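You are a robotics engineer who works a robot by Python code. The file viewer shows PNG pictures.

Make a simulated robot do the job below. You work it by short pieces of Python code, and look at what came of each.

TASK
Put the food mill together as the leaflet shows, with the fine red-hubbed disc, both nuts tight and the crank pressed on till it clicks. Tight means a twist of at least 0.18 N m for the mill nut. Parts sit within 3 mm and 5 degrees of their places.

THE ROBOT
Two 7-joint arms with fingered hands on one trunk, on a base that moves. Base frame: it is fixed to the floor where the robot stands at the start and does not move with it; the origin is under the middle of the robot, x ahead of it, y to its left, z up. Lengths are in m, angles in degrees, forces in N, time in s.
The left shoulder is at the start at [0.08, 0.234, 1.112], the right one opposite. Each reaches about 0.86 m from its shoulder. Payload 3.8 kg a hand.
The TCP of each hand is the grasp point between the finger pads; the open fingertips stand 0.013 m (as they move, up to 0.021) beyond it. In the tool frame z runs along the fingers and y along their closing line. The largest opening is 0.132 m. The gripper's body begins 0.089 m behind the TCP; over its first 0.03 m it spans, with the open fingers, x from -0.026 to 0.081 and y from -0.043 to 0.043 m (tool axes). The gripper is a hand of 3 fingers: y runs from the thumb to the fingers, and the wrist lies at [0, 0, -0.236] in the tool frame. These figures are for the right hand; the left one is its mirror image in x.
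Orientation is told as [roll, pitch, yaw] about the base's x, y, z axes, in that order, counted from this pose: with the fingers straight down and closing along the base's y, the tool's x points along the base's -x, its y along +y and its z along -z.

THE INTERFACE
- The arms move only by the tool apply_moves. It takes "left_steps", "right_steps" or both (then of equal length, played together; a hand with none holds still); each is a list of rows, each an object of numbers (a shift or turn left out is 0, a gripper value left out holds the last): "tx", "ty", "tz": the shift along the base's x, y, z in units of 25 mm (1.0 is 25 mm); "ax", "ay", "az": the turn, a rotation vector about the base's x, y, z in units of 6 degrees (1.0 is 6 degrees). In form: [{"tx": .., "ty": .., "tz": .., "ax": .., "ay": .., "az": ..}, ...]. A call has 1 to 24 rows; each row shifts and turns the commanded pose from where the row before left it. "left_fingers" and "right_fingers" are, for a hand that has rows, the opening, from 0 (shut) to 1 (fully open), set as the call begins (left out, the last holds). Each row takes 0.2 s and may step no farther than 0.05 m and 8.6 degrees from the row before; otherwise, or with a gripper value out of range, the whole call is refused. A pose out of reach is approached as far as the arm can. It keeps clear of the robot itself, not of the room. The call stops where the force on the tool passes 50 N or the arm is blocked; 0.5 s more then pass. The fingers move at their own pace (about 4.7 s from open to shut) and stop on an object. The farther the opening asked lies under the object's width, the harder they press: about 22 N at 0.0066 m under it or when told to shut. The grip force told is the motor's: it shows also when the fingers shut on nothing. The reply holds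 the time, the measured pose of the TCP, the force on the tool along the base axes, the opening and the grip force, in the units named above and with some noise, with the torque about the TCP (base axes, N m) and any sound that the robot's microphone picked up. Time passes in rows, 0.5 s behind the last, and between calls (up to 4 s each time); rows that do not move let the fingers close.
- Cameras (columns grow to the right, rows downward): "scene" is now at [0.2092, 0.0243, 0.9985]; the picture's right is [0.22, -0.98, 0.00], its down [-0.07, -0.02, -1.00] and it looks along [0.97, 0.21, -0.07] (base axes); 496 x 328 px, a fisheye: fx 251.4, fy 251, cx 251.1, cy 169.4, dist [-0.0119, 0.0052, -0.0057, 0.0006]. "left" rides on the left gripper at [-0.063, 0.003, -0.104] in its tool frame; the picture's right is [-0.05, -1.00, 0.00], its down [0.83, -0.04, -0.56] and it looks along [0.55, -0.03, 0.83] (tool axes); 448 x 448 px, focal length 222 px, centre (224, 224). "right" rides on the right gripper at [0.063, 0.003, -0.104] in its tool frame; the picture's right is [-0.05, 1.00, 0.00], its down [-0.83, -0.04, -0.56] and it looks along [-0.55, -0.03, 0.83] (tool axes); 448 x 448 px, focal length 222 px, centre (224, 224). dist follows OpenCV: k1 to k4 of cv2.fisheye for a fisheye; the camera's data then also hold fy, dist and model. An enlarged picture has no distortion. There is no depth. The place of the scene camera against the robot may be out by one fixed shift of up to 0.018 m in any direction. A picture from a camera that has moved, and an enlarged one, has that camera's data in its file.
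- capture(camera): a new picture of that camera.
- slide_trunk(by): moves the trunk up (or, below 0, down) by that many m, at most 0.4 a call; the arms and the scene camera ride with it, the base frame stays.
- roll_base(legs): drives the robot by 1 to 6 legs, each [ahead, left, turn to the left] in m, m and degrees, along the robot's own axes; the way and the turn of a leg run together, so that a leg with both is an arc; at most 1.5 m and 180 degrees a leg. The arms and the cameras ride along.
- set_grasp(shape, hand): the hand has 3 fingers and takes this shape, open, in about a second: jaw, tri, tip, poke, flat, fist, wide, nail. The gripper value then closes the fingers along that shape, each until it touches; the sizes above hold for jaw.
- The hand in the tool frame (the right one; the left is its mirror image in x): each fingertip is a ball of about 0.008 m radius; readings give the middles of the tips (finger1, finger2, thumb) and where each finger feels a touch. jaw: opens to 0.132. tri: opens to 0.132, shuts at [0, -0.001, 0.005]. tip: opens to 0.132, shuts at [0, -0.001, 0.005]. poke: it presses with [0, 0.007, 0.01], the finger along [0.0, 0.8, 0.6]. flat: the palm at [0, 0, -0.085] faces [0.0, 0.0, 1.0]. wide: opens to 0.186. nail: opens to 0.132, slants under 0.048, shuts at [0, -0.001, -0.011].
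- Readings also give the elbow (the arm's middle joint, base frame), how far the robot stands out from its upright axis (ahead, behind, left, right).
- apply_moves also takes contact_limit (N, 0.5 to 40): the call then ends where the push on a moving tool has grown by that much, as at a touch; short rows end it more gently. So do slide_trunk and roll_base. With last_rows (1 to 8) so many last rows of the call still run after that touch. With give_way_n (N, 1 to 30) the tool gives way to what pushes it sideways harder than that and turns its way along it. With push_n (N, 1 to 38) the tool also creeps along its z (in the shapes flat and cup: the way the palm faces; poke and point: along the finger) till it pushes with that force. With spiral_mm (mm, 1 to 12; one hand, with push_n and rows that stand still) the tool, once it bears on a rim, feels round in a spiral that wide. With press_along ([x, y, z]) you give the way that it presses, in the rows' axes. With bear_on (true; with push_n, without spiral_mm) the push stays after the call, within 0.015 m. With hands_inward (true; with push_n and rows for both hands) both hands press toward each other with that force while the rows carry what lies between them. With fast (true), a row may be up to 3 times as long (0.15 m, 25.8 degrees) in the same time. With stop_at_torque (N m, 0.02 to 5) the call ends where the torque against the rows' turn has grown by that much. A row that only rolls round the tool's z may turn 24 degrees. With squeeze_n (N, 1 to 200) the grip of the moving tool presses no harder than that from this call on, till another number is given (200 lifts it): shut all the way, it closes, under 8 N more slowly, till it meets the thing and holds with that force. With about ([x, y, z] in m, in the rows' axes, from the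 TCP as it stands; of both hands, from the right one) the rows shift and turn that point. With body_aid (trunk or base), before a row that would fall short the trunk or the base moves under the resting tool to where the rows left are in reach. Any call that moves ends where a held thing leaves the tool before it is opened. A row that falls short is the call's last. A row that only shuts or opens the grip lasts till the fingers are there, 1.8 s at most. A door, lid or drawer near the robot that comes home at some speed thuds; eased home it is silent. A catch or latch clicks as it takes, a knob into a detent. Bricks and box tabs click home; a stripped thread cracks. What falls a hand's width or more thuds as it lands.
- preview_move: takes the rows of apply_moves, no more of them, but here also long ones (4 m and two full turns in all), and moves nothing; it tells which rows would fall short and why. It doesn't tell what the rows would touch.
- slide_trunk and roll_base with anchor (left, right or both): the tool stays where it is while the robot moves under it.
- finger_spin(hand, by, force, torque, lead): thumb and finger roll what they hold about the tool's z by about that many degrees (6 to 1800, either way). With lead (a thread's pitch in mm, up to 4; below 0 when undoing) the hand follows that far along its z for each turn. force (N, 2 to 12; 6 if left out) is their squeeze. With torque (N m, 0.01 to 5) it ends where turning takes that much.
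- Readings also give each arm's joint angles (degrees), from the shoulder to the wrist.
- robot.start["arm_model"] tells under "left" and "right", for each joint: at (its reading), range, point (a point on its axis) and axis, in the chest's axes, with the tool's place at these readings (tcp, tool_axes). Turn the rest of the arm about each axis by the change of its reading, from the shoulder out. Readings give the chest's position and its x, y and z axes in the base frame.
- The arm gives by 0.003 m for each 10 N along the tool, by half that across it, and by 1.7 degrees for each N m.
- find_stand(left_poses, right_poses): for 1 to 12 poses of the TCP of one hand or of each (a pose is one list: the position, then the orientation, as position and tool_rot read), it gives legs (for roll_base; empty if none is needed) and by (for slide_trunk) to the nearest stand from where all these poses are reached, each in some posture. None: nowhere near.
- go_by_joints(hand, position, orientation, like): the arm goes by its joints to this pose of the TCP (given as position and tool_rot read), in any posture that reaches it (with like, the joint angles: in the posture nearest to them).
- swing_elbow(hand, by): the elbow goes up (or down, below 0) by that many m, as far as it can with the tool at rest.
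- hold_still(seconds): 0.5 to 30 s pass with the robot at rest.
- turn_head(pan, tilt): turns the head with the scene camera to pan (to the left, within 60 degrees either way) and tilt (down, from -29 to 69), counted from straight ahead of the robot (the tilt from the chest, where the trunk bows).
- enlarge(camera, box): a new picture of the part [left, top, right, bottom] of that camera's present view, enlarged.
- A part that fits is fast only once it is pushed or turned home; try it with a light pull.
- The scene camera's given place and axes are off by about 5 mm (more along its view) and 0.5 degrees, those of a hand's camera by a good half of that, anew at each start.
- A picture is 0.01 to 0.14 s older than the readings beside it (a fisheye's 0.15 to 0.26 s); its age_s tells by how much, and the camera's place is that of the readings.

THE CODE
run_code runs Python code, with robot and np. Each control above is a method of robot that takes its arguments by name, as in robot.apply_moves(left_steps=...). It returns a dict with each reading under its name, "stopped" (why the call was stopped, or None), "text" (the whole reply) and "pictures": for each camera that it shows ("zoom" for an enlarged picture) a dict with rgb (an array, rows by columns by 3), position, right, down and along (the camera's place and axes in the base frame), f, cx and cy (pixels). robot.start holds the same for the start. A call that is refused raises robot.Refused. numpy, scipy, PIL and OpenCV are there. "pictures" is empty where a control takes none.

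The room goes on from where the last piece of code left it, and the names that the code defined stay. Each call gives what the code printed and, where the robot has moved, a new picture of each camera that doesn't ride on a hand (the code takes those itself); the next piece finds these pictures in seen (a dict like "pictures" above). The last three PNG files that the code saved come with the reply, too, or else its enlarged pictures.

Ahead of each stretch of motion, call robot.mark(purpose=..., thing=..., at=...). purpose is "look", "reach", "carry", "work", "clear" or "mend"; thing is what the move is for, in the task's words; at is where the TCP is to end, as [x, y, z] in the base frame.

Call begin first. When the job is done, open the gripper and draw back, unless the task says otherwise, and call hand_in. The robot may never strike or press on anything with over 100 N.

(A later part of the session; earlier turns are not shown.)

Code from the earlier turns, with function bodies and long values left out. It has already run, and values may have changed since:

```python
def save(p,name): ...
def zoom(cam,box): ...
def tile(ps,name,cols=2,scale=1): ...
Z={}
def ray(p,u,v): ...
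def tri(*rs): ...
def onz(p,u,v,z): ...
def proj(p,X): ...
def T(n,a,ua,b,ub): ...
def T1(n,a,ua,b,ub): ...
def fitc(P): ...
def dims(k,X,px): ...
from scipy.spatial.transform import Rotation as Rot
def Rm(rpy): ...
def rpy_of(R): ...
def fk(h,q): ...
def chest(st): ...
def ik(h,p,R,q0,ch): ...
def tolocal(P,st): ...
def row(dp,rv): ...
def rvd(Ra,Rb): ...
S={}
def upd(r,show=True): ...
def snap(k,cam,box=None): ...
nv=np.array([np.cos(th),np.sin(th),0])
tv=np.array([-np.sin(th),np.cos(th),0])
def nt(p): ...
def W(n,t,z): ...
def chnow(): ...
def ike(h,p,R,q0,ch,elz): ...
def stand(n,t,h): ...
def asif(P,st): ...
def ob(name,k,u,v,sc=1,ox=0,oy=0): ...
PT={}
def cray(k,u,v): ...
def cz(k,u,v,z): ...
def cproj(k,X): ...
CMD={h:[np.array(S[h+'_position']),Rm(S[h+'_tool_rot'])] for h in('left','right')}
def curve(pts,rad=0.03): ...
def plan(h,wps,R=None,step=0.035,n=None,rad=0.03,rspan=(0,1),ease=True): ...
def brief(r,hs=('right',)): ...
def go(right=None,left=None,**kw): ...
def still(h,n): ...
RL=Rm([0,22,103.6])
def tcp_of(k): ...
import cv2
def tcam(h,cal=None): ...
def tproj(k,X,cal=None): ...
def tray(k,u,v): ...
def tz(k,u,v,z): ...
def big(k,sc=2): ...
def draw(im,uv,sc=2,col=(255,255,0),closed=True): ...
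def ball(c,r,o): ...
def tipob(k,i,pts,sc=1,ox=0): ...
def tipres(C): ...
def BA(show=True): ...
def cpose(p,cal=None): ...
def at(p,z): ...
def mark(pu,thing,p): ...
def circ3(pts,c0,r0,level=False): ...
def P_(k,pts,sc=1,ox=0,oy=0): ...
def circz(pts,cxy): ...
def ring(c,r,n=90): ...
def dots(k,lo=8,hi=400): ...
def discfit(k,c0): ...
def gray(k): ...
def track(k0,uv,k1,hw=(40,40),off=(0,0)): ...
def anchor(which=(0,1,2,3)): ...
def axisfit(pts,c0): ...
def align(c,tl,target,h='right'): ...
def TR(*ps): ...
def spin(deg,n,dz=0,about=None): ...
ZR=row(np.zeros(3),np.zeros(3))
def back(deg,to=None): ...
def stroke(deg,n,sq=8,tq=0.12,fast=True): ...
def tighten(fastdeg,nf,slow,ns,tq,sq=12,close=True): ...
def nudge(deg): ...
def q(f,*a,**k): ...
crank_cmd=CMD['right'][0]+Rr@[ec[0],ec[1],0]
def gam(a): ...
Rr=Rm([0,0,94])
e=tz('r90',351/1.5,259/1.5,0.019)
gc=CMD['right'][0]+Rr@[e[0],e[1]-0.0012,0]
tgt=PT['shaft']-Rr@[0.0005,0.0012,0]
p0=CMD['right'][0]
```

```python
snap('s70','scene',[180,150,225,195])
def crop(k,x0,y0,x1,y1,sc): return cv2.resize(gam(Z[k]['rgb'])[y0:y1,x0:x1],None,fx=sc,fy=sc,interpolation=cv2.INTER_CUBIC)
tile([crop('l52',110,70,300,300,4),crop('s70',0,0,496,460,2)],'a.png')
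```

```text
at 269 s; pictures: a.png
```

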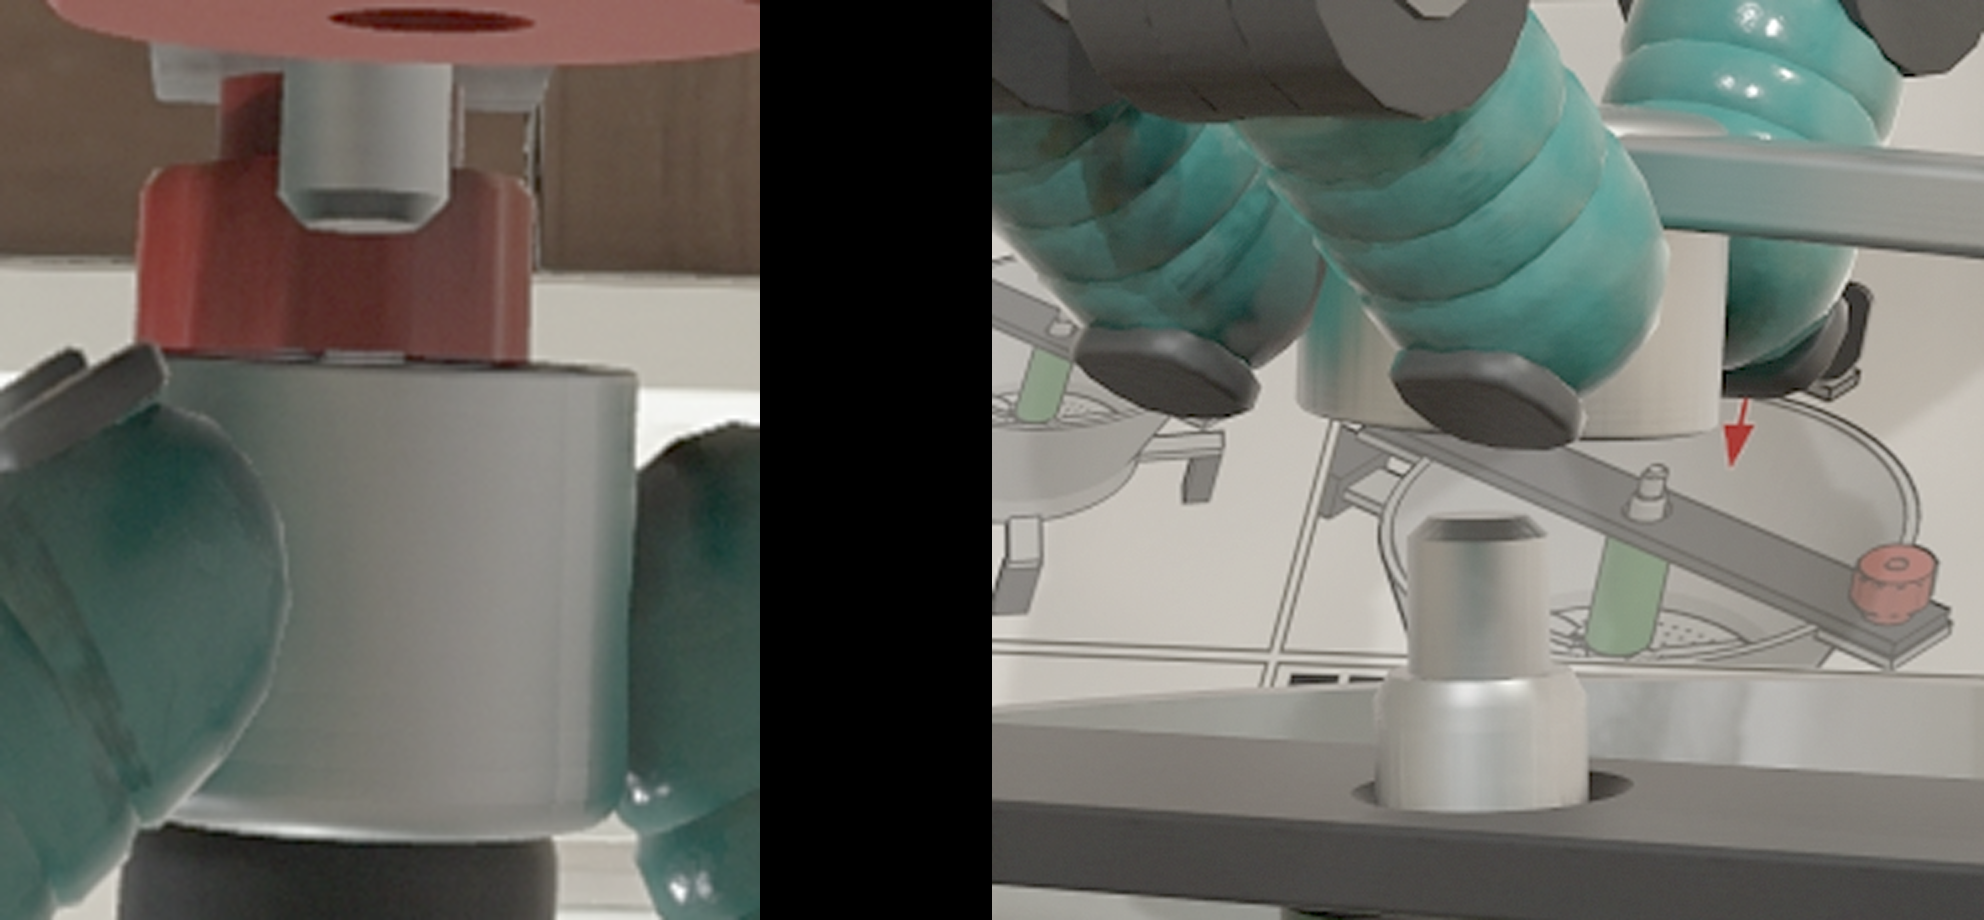

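```python
Lp=lambda u,v:('l52',110+u/4,70+v/4)
Sp=lambda u,v:('s70',(u-992)/2,v/2)
pin=tri(cray(*Lp(363,227)),cray(*Sp(1478,516)));hbm=tri(cray(*Lp(379,362)),cray(*Sp(1508.5,420)))
c,tl,e=axisfit([Lp(379,362),Lp(369,780),Sp(1508.5,420),Sp(1516.5,230)],hbm[0])
print(pin,hbm,nt(c-pin[0])*1000,tl)
a=cray('s68',(1470-1240)/1.25,326/1.25);b=cray('s68',(1788-1240)/1.25,353/1.25)
pa=[o+d*((c@nv-0.007)-o@nv)/(d@nv) for o,d in(a,b)];print('arm droop',np.degrees(np.arctan2(pa[0][2]-pa[1][2],(pa[0]-pa[1])@tv)))
g,Rn=align(c,tl,pin[0]);z0=g[2]-(c[2]-pin[0][2]);print(g,z0)
r=go(right=plan('right',[at(g,z0+0.0012)],Rn,n=2))
snap('s71','scene',[180,150,225,195]);snap('l53','left',[180,330,255,405])
r=go(right=plan('right',[at(g,z0-0.0095)],n=10,ease=False),contact_limit=2)
snap('s72','scene',[180,150,225,195]);snap('l54','left',[180,330,255,405]);snap('s73','scene',[172,115,292,210])
tile([gam(Z[k]['rgb']) for k in['s71','l53','s73','s72','l54']],'a.png',cols=3,scale=1.25)
```

```text
(array([0.5234, 0.2401, 0.9786]), [0.5, 0.5]) (array([0.5247, 0.2389, 0.9842]), [0.5, 0.5]) [ 0.9704 -1.5737  5.5119] [ 1.6478 -2.7777]
arm droop 4.1824885085901125
[0.5244 0.2419 1.001 ] 0.995455190053154
right pos [0.5263, 0.2419, 0.9977] nt [0.5684 0.1114 0.9977] rot [-1.5, 2.7, 93.8] F [-0.2, -0.3, 0.4] T [0.04, 0.01, -0.02] w 0.0157 gf 7.2
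  tips [[0.0123, 0.0149, 0.0057], [-0.0119, 0.0163, 0.0055], [-0.0003, -0.0168, 0.0039]] q [126.7, 20.0, -69.6, 82.4, 101.6, -99.5, -71.0] elbow [ 0.58  -0.173  1.196] meas-cmd [1.9 0.  1. ]
t: 270.3 | left_touch: [[-0.0107, 0.0128, 0.0041], [0.012, 0.0123, 0.0046], [-0.0003, -0.0137, 0.0039]] | right_touch: [[0.0079, 0.0113, 0.0045], [-0.0094, 0.0097, 0.0049], [-0.0004, -0.0094, 0.0042]] | right joints allow a turn about the tool's z of: [270.0, -100.0] | chest position: [0.2184, -0.0079, 1.1042] | stops so far: 1
right pos [0.5244, 0.2415, 0.9877] nt [0.5665 0.1114 0.9877] rot [-1.5, 2.6, 93.8] F [0.0, -0.9, 1.7] T [0.01, 0.04, -0.01] w 0.016 gf 5.3
  tips [[0.0116, 0.0151, 0.0047], [-0.0119, 0.0163, 0.0055], [-0.0003, -0.0168, 0.0039]] q [125.7, 19.9, -70.0, 83.1, 100.9, -98.8, -70.7] elbow [ 0.584 -0.174  1.188] meas-cmd [0. 0. 0.]
t: 273.1 | left_touch: [[-0.0115, 0.0127, 0.0039], [0.012, 0.0137, 0.0055], [-0.0003, -0.0128, 0.0044]] | right_touch: [[0.0071, 0.0111, 0.005], [-0.0081, 0.0097, 0.0046], [-0.0005, -0.0099, 0.0039]] | right joints allow a turn about the tool's z of: [270.0, -100.0] | chest position: [0.2184, -0.0081, 1.1042] | stops so far: 1 | stopped in row 10 (right hand): the force on the tool changed by as much as was asked; the commanded pose now lies on the row's line, as far along as the tool got
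at 273 s; pictures: scene, a.png
```

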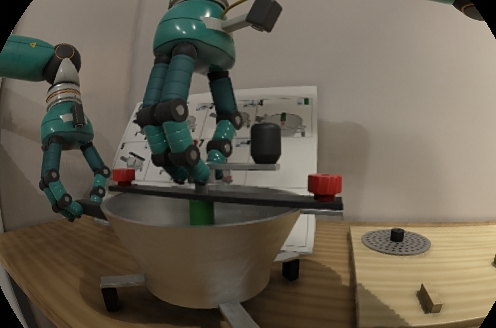

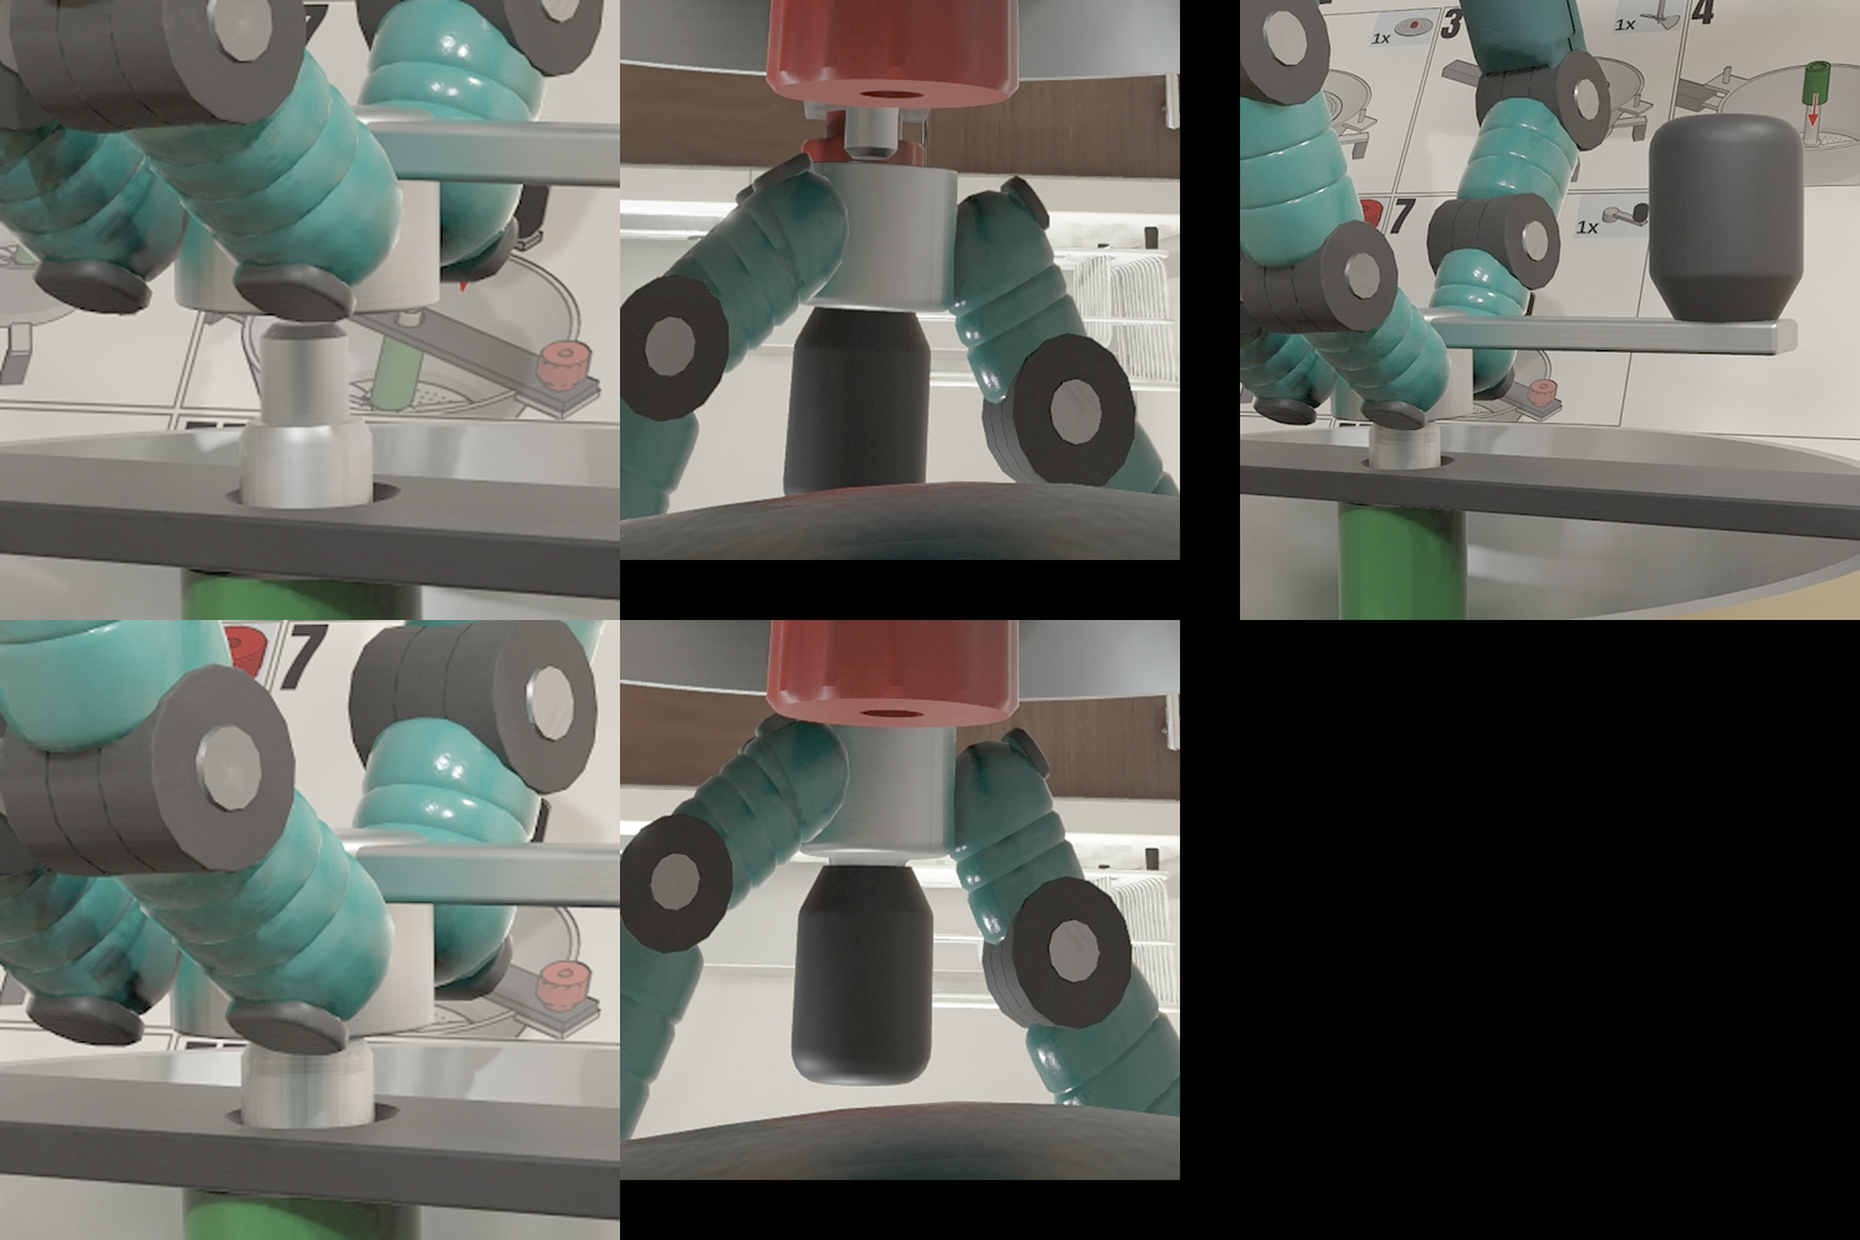

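```python
CMD['right']=[at(g,0.9872),Rn]
mark('work','crank',at(g,0.986))
rows,end=plan('right',[at(g,0.9802)],n=8,ease=False)
r=go(right=([ZR,ZR]+rows,end),right_fingers=0.0,squeeze_n=20,contact_limit=18)
snap('s74','scene',[180,150,225,195]);snap('l55','left',[180,330,255,405]);snap('s75','scene',[172,115,292,210])
tile([gam(Z[k]['rgb']) for k in['s74','l55','s75']],'a.png',cols=3,scale=1.25)
```

```text
right pos [0.5251, 0.2422, 0.9855] nt [0.5673 0.1119 0.9855] rot [-1.5, 2.6, 93.7] F [0.5, -0.8, 9.5] T [0.01, -0.02, 0.02] w 0.0163 gf 20.5
  tips [[0.012, 0.014, 0.0034], [-0.0118, 0.0136, 0.0035], [0.0008, -0.0154, 0.0039]] q [125.3, 20.0, -70.1, 83.6, 100.4, -98.4, -70.4] elbow [ 0.585 -0.173  1.187] meas-cmd [0.7 0.3 5.3]
t: 275.6 | left_touch: [[-0.0108, 0.0131, 0.0034], [0.0127, 0.013, 0.0051], [0.0, -0.0138, 0.0041]] | right_touch: [[0.0079, 0.0099, 0.0033], [-0.0088, 0.01, 0.0044], [-0.0002, -0.0098, 0.0029]] | right joints allow a turn about the tool's z of: [270.0, -100.0] | chest position: [0.2182, -0.0083, 1.1042] | heard: snap | stops so far: 1
at 276 s; pictures: scene, a.png
```

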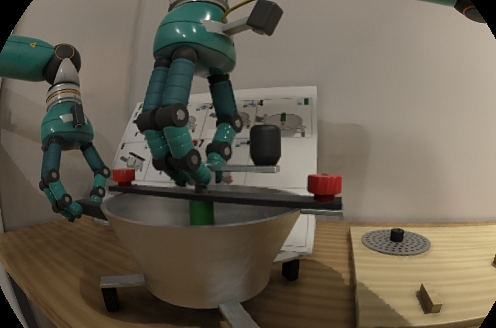

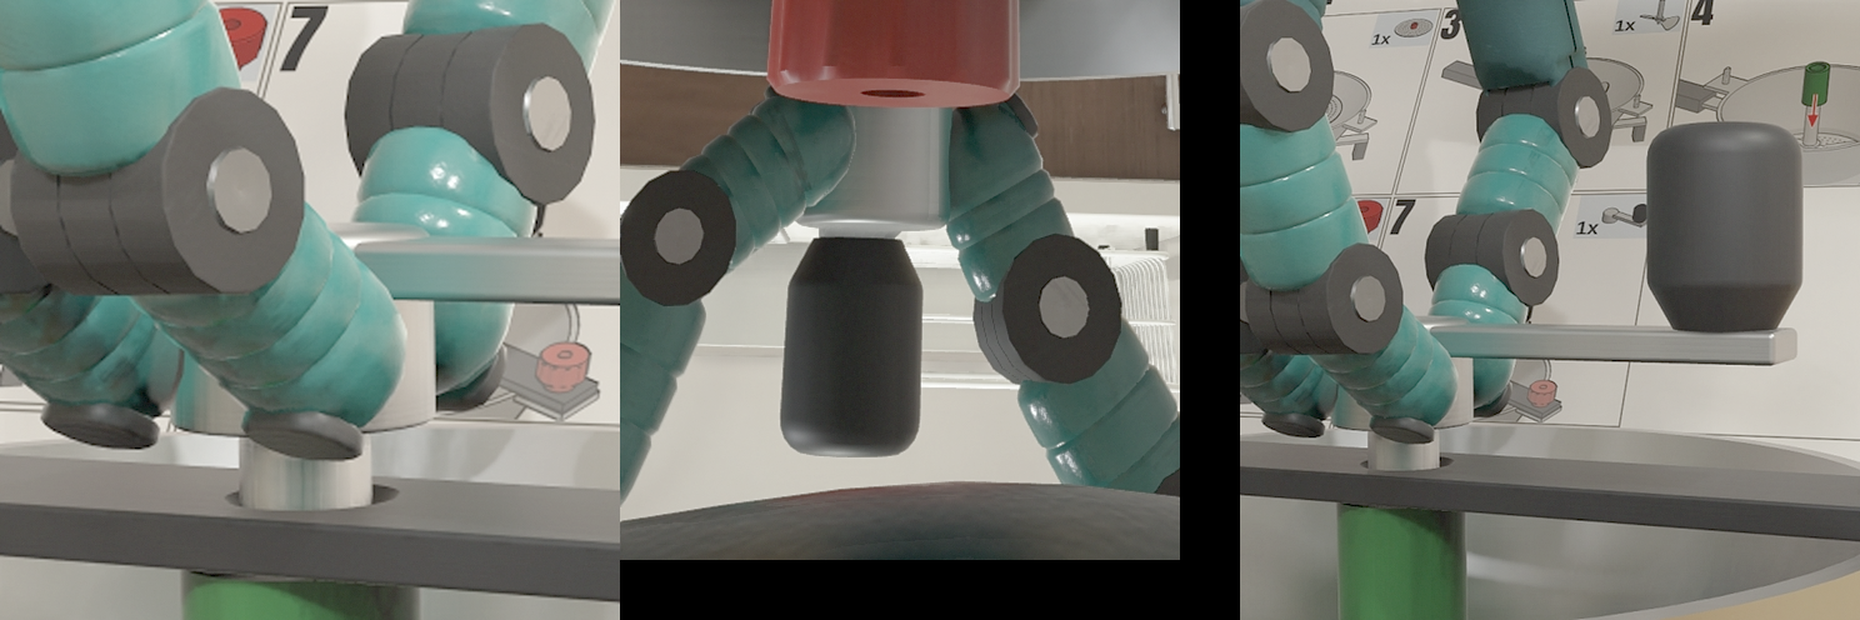

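```python
r=q(go,right=plan('right',[at(g,0.9862)],n=2,ease=False))
rows,end=plan('right',[at(g,0.9895)],n=5,ease=False)
r=go(right=(rows+[ZR,ZR],end),contact_limit=3.5)
snap('s76','scene',[180,150,225,195]);snap('l56','left',[180,330,255,405])
tile([gam(Z[k]['rgb']) for k in['s74','s76','l56']],'a.png',cols=3,scale=1.25)
```

```text
t 276.2 yaw 93.6 z 0.9851 F [1.0, -1.4, 0.8] T [0.02, -0.02, -0.01] gf 20.2 L [-0.2, 1.6, 1.0] None []
right pos [0.5245, 0.2424, 0.9864] nt [0.5668 0.1123 0.9864] rot [-1.4, 2.8, 93.6] F [-0.4, 0.3, -0.5] T [0.0, 0.0, 0.01] w 0.016 gf 19.8
  tips [[0.0121, 0.0135, 0.0048], [-0.0124, 0.015, 0.0054], [0.0003, -0.0148, 0.0033]] q [125.5, 19.9, -69.9, 83.2, 100.6, -98.8, -70.6] elbow [ 0.584 -0.174  1.186] meas-cmd [0. 0. 0.]
t: 277.7 | left_touch: [[-0.0114, 0.0128, 0.0037], [0.0121, 0.0124, 0.0054], [0.0004, -0.0136, 0.0038]] | right_touch: [[0.0061, 0.011, 0.0038], [-0.0098, 0.0111, 0.0056], [0.0008, -0.0088, 0.0034]] | right joints allow a turn about the tool's z of: [270.0, -100.0] | chest position: [0.2185, -0.008, 1.1042] | stops so far: 1 | stopped in row 5 (right hand): the force on the tool changed by as much as was asked; the commanded pose now lies on the row's line, as far along as the tool got
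at 278 s; pictures: scene, a.png
```

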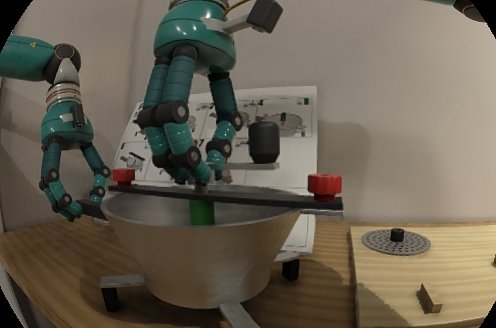

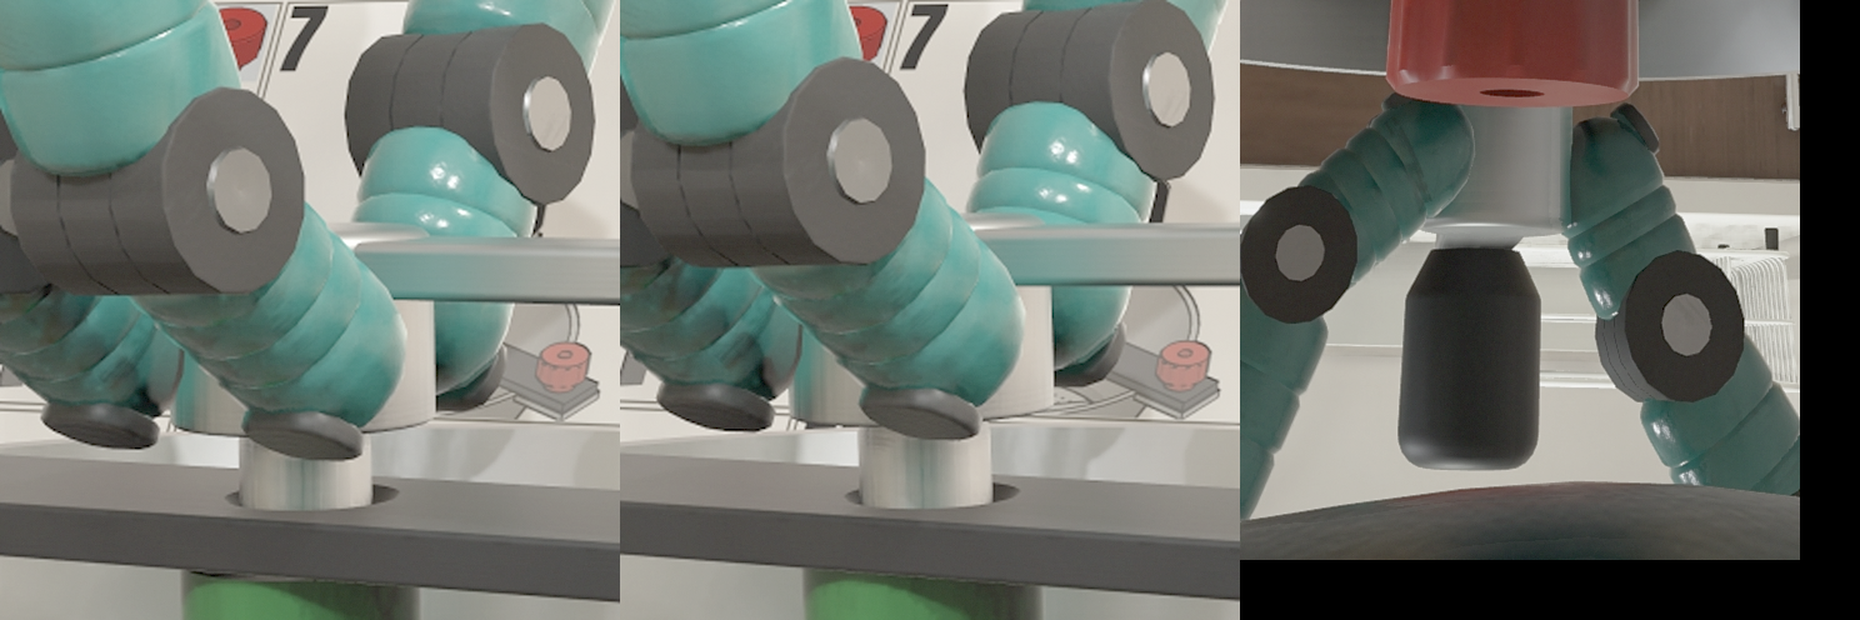

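```python
CMD['right']=[at(g,0.9868),Rn]
endR=W(0.55,-0.06,1.10)
mark('clear','food mill',endR)
r=q(go,right=still('right',1),left=still('left',1),right_fingers=0.3,left_fingers=0.36)
pr=plan('right',[at(g,1.07),endR],Rm([0,0,80]),n=9,rad=0.03,rspan=(0.45,1))
pl=plan('left',[CMD['left'][0]-RL[:,2]*0.04,W(0.566,0.315,1.02)],n=9)
print([nt(ike('left',pl[1][0],RL,np.array(S['left_joint angles']),chnow(),z)[2]).round(3) for z in (1.15,1.2)])
r=go(right=pr,left=pl,right_fingers=0.6,left_fingers=0.6)
snap('r94','right');snap('l57','left');snap('s77','scene',[95,105,355,300]);snap('s78','scene',[180,150,225,195]);snap('l58','left',[150,190,300,340]);snap('r95','right',[170,150,340,320])
tile([Z[k] for k in['r94','r95','s77','l57','l58','s78']],'a.png',cols=3,scale=1.25)
```

```text
t 279.0 yaw 93.6 z 0.9868 F [0.5, 0.4, -0.1] T [0.0, -0.03, -0.02] gf 0.0 L [1.3, -0.6, 0.2] None []
[array([0.295, 0.494, 1.15 ]), array([0.281, 0.486, 1.2  ])]
right pos [0.5493, 0.0717, 1.1002] nt [ 0.5508 -0.0595  1.1002] rot [-0.2, -0.2, 79.7] F [0.4, 0.5, 0.3] T [0.02, -0.02, -0.01] w 0.0782 gf 0.0
  tips [[0.0123, 0.0479, 0.0061], [-0.0121, 0.0474, 0.0052], [0.0002, -0.0484, 0.004]] q [133.6, 53.8, -66.1, 109.4, 121.1, -100.6, -57.5] elbow [ 0.567 -0.35   1.265] meas-cmd [0.6 0.7 0.2]
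left pos [0.477, 0.4389, 1.0201] nt [0.5668 0.3144 1.0201] rot [-0.2, 22.1, 103.8] F [0.7, 0.0, 0.0] T [0.03, -0.01, 0.01] w 0.0789 gf 0.2
  tips [[-0.0119, 0.0464, 0.0064], [0.0121, 0.0469, 0.0065], [-0.0001, -0.0478, 0.0051]] q [102.3, 100.8, -66.0, 104.0, -53.0, 87.8, 22.6] elbow [0.283 0.488 1.196] meas-cmd [ 0.9 -0.4  0.1]
t: 281.3 | left joints allow a turn about the tool's z of: [190.0, -150.0] | right joints allow a turn about the tool's z of: [250.0, -120.0] | chest position: [0.2185, -0.0082, 1.1042] | stops so far: 1
at 281 s; pictures: scene, a.png
```

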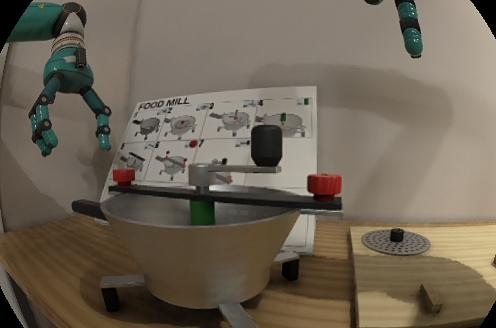

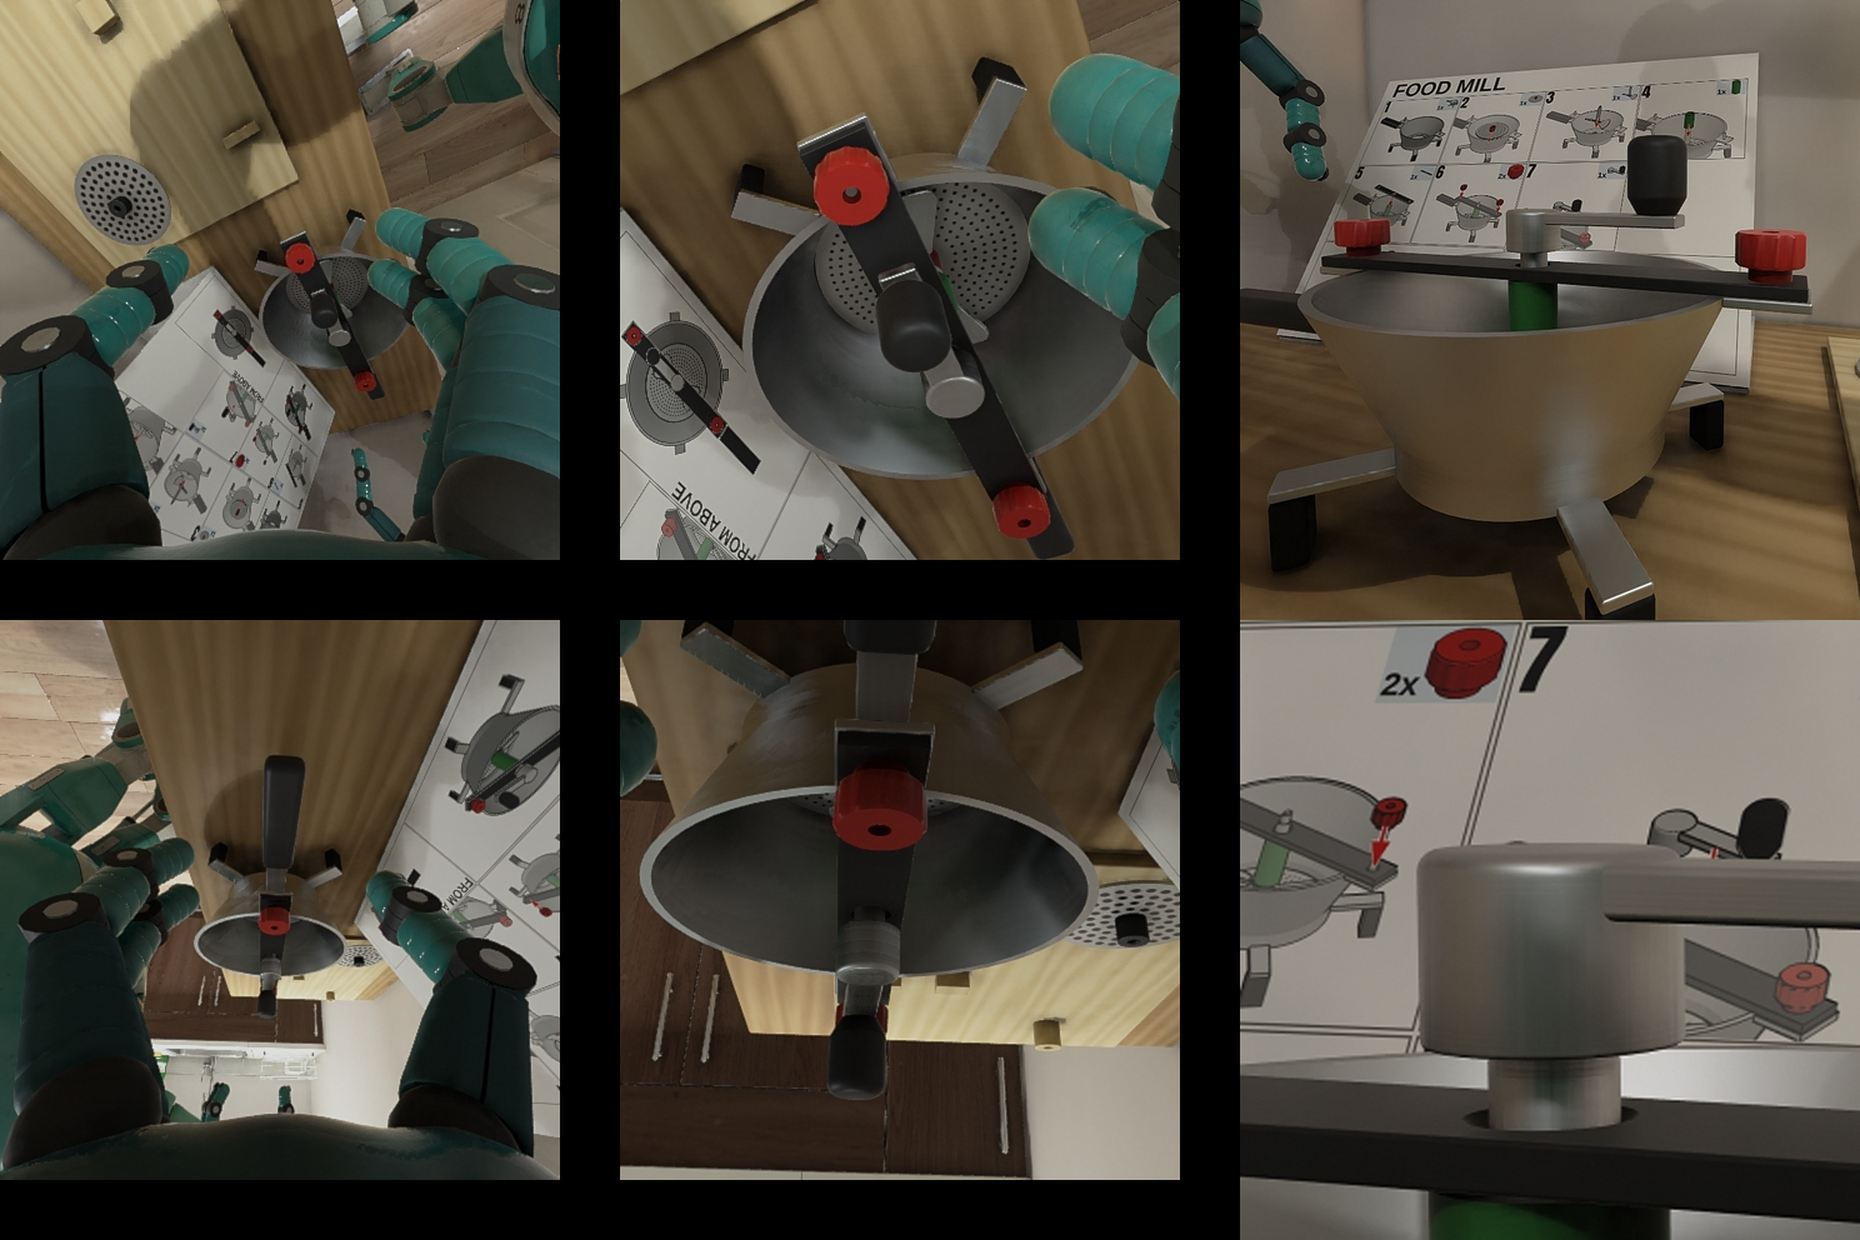

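```python
R_=lambda u,v:cray('r95',(u-620)/1.25,v/1.25);S_=lambda u,v:cray('s77',(u-1240)/1.25,v/1.25)
nR=tri(R_(851,194),S_(1771,231));nL=tri(R_(1024,522),S_(1362,220));hubc=tri(R_(955,397),S_(1533,211));kn=tri(R_(917,343),S_(1656,136))
for n,x in(('nutR',nR),('nutL',nL),('hub',hubc),('knob',kn)): print(n,nt(x[0]),x[1])
print('hub off middle mm',nt(hubc[0]-(nR[0]+nL[0])/2)*1000,'crank vs bar deg',np.degrees(np.arctan2(*(hubc[0]-kn[0])[[1,0]])-np.arctan2(*(nL[0]-nR[0])[[1,0]])))
snap('s79','scene',[303,165,353,215]);tile([Z['s50'],Z['s79']],'a.png',scale=1.25)
```

```text
nutR [0.5633 0.0073 0.9819] [0.6, 0.6]
nutL [0.5646 0.2109 0.9815] [0.6, 0.6]
hub [0.564  0.1091 0.9879] [0.7, 0.7]
knob [0.5607 0.0502 1.0176] [0.6, 0.6]
hub off middle mm [ 0.0727 -0.0137  6.184 ] crank vs bar deg -2.90319604370768
at 281 s; pictures: a.png
```

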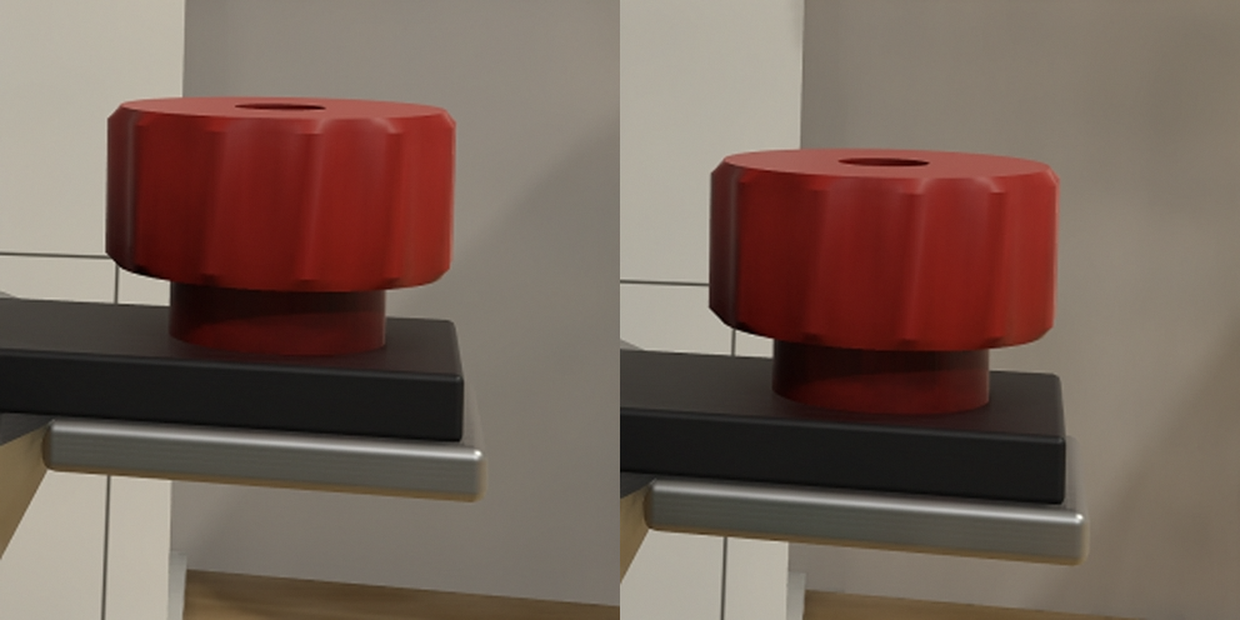

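Request:
hand_in()

```text
Handed in.
```

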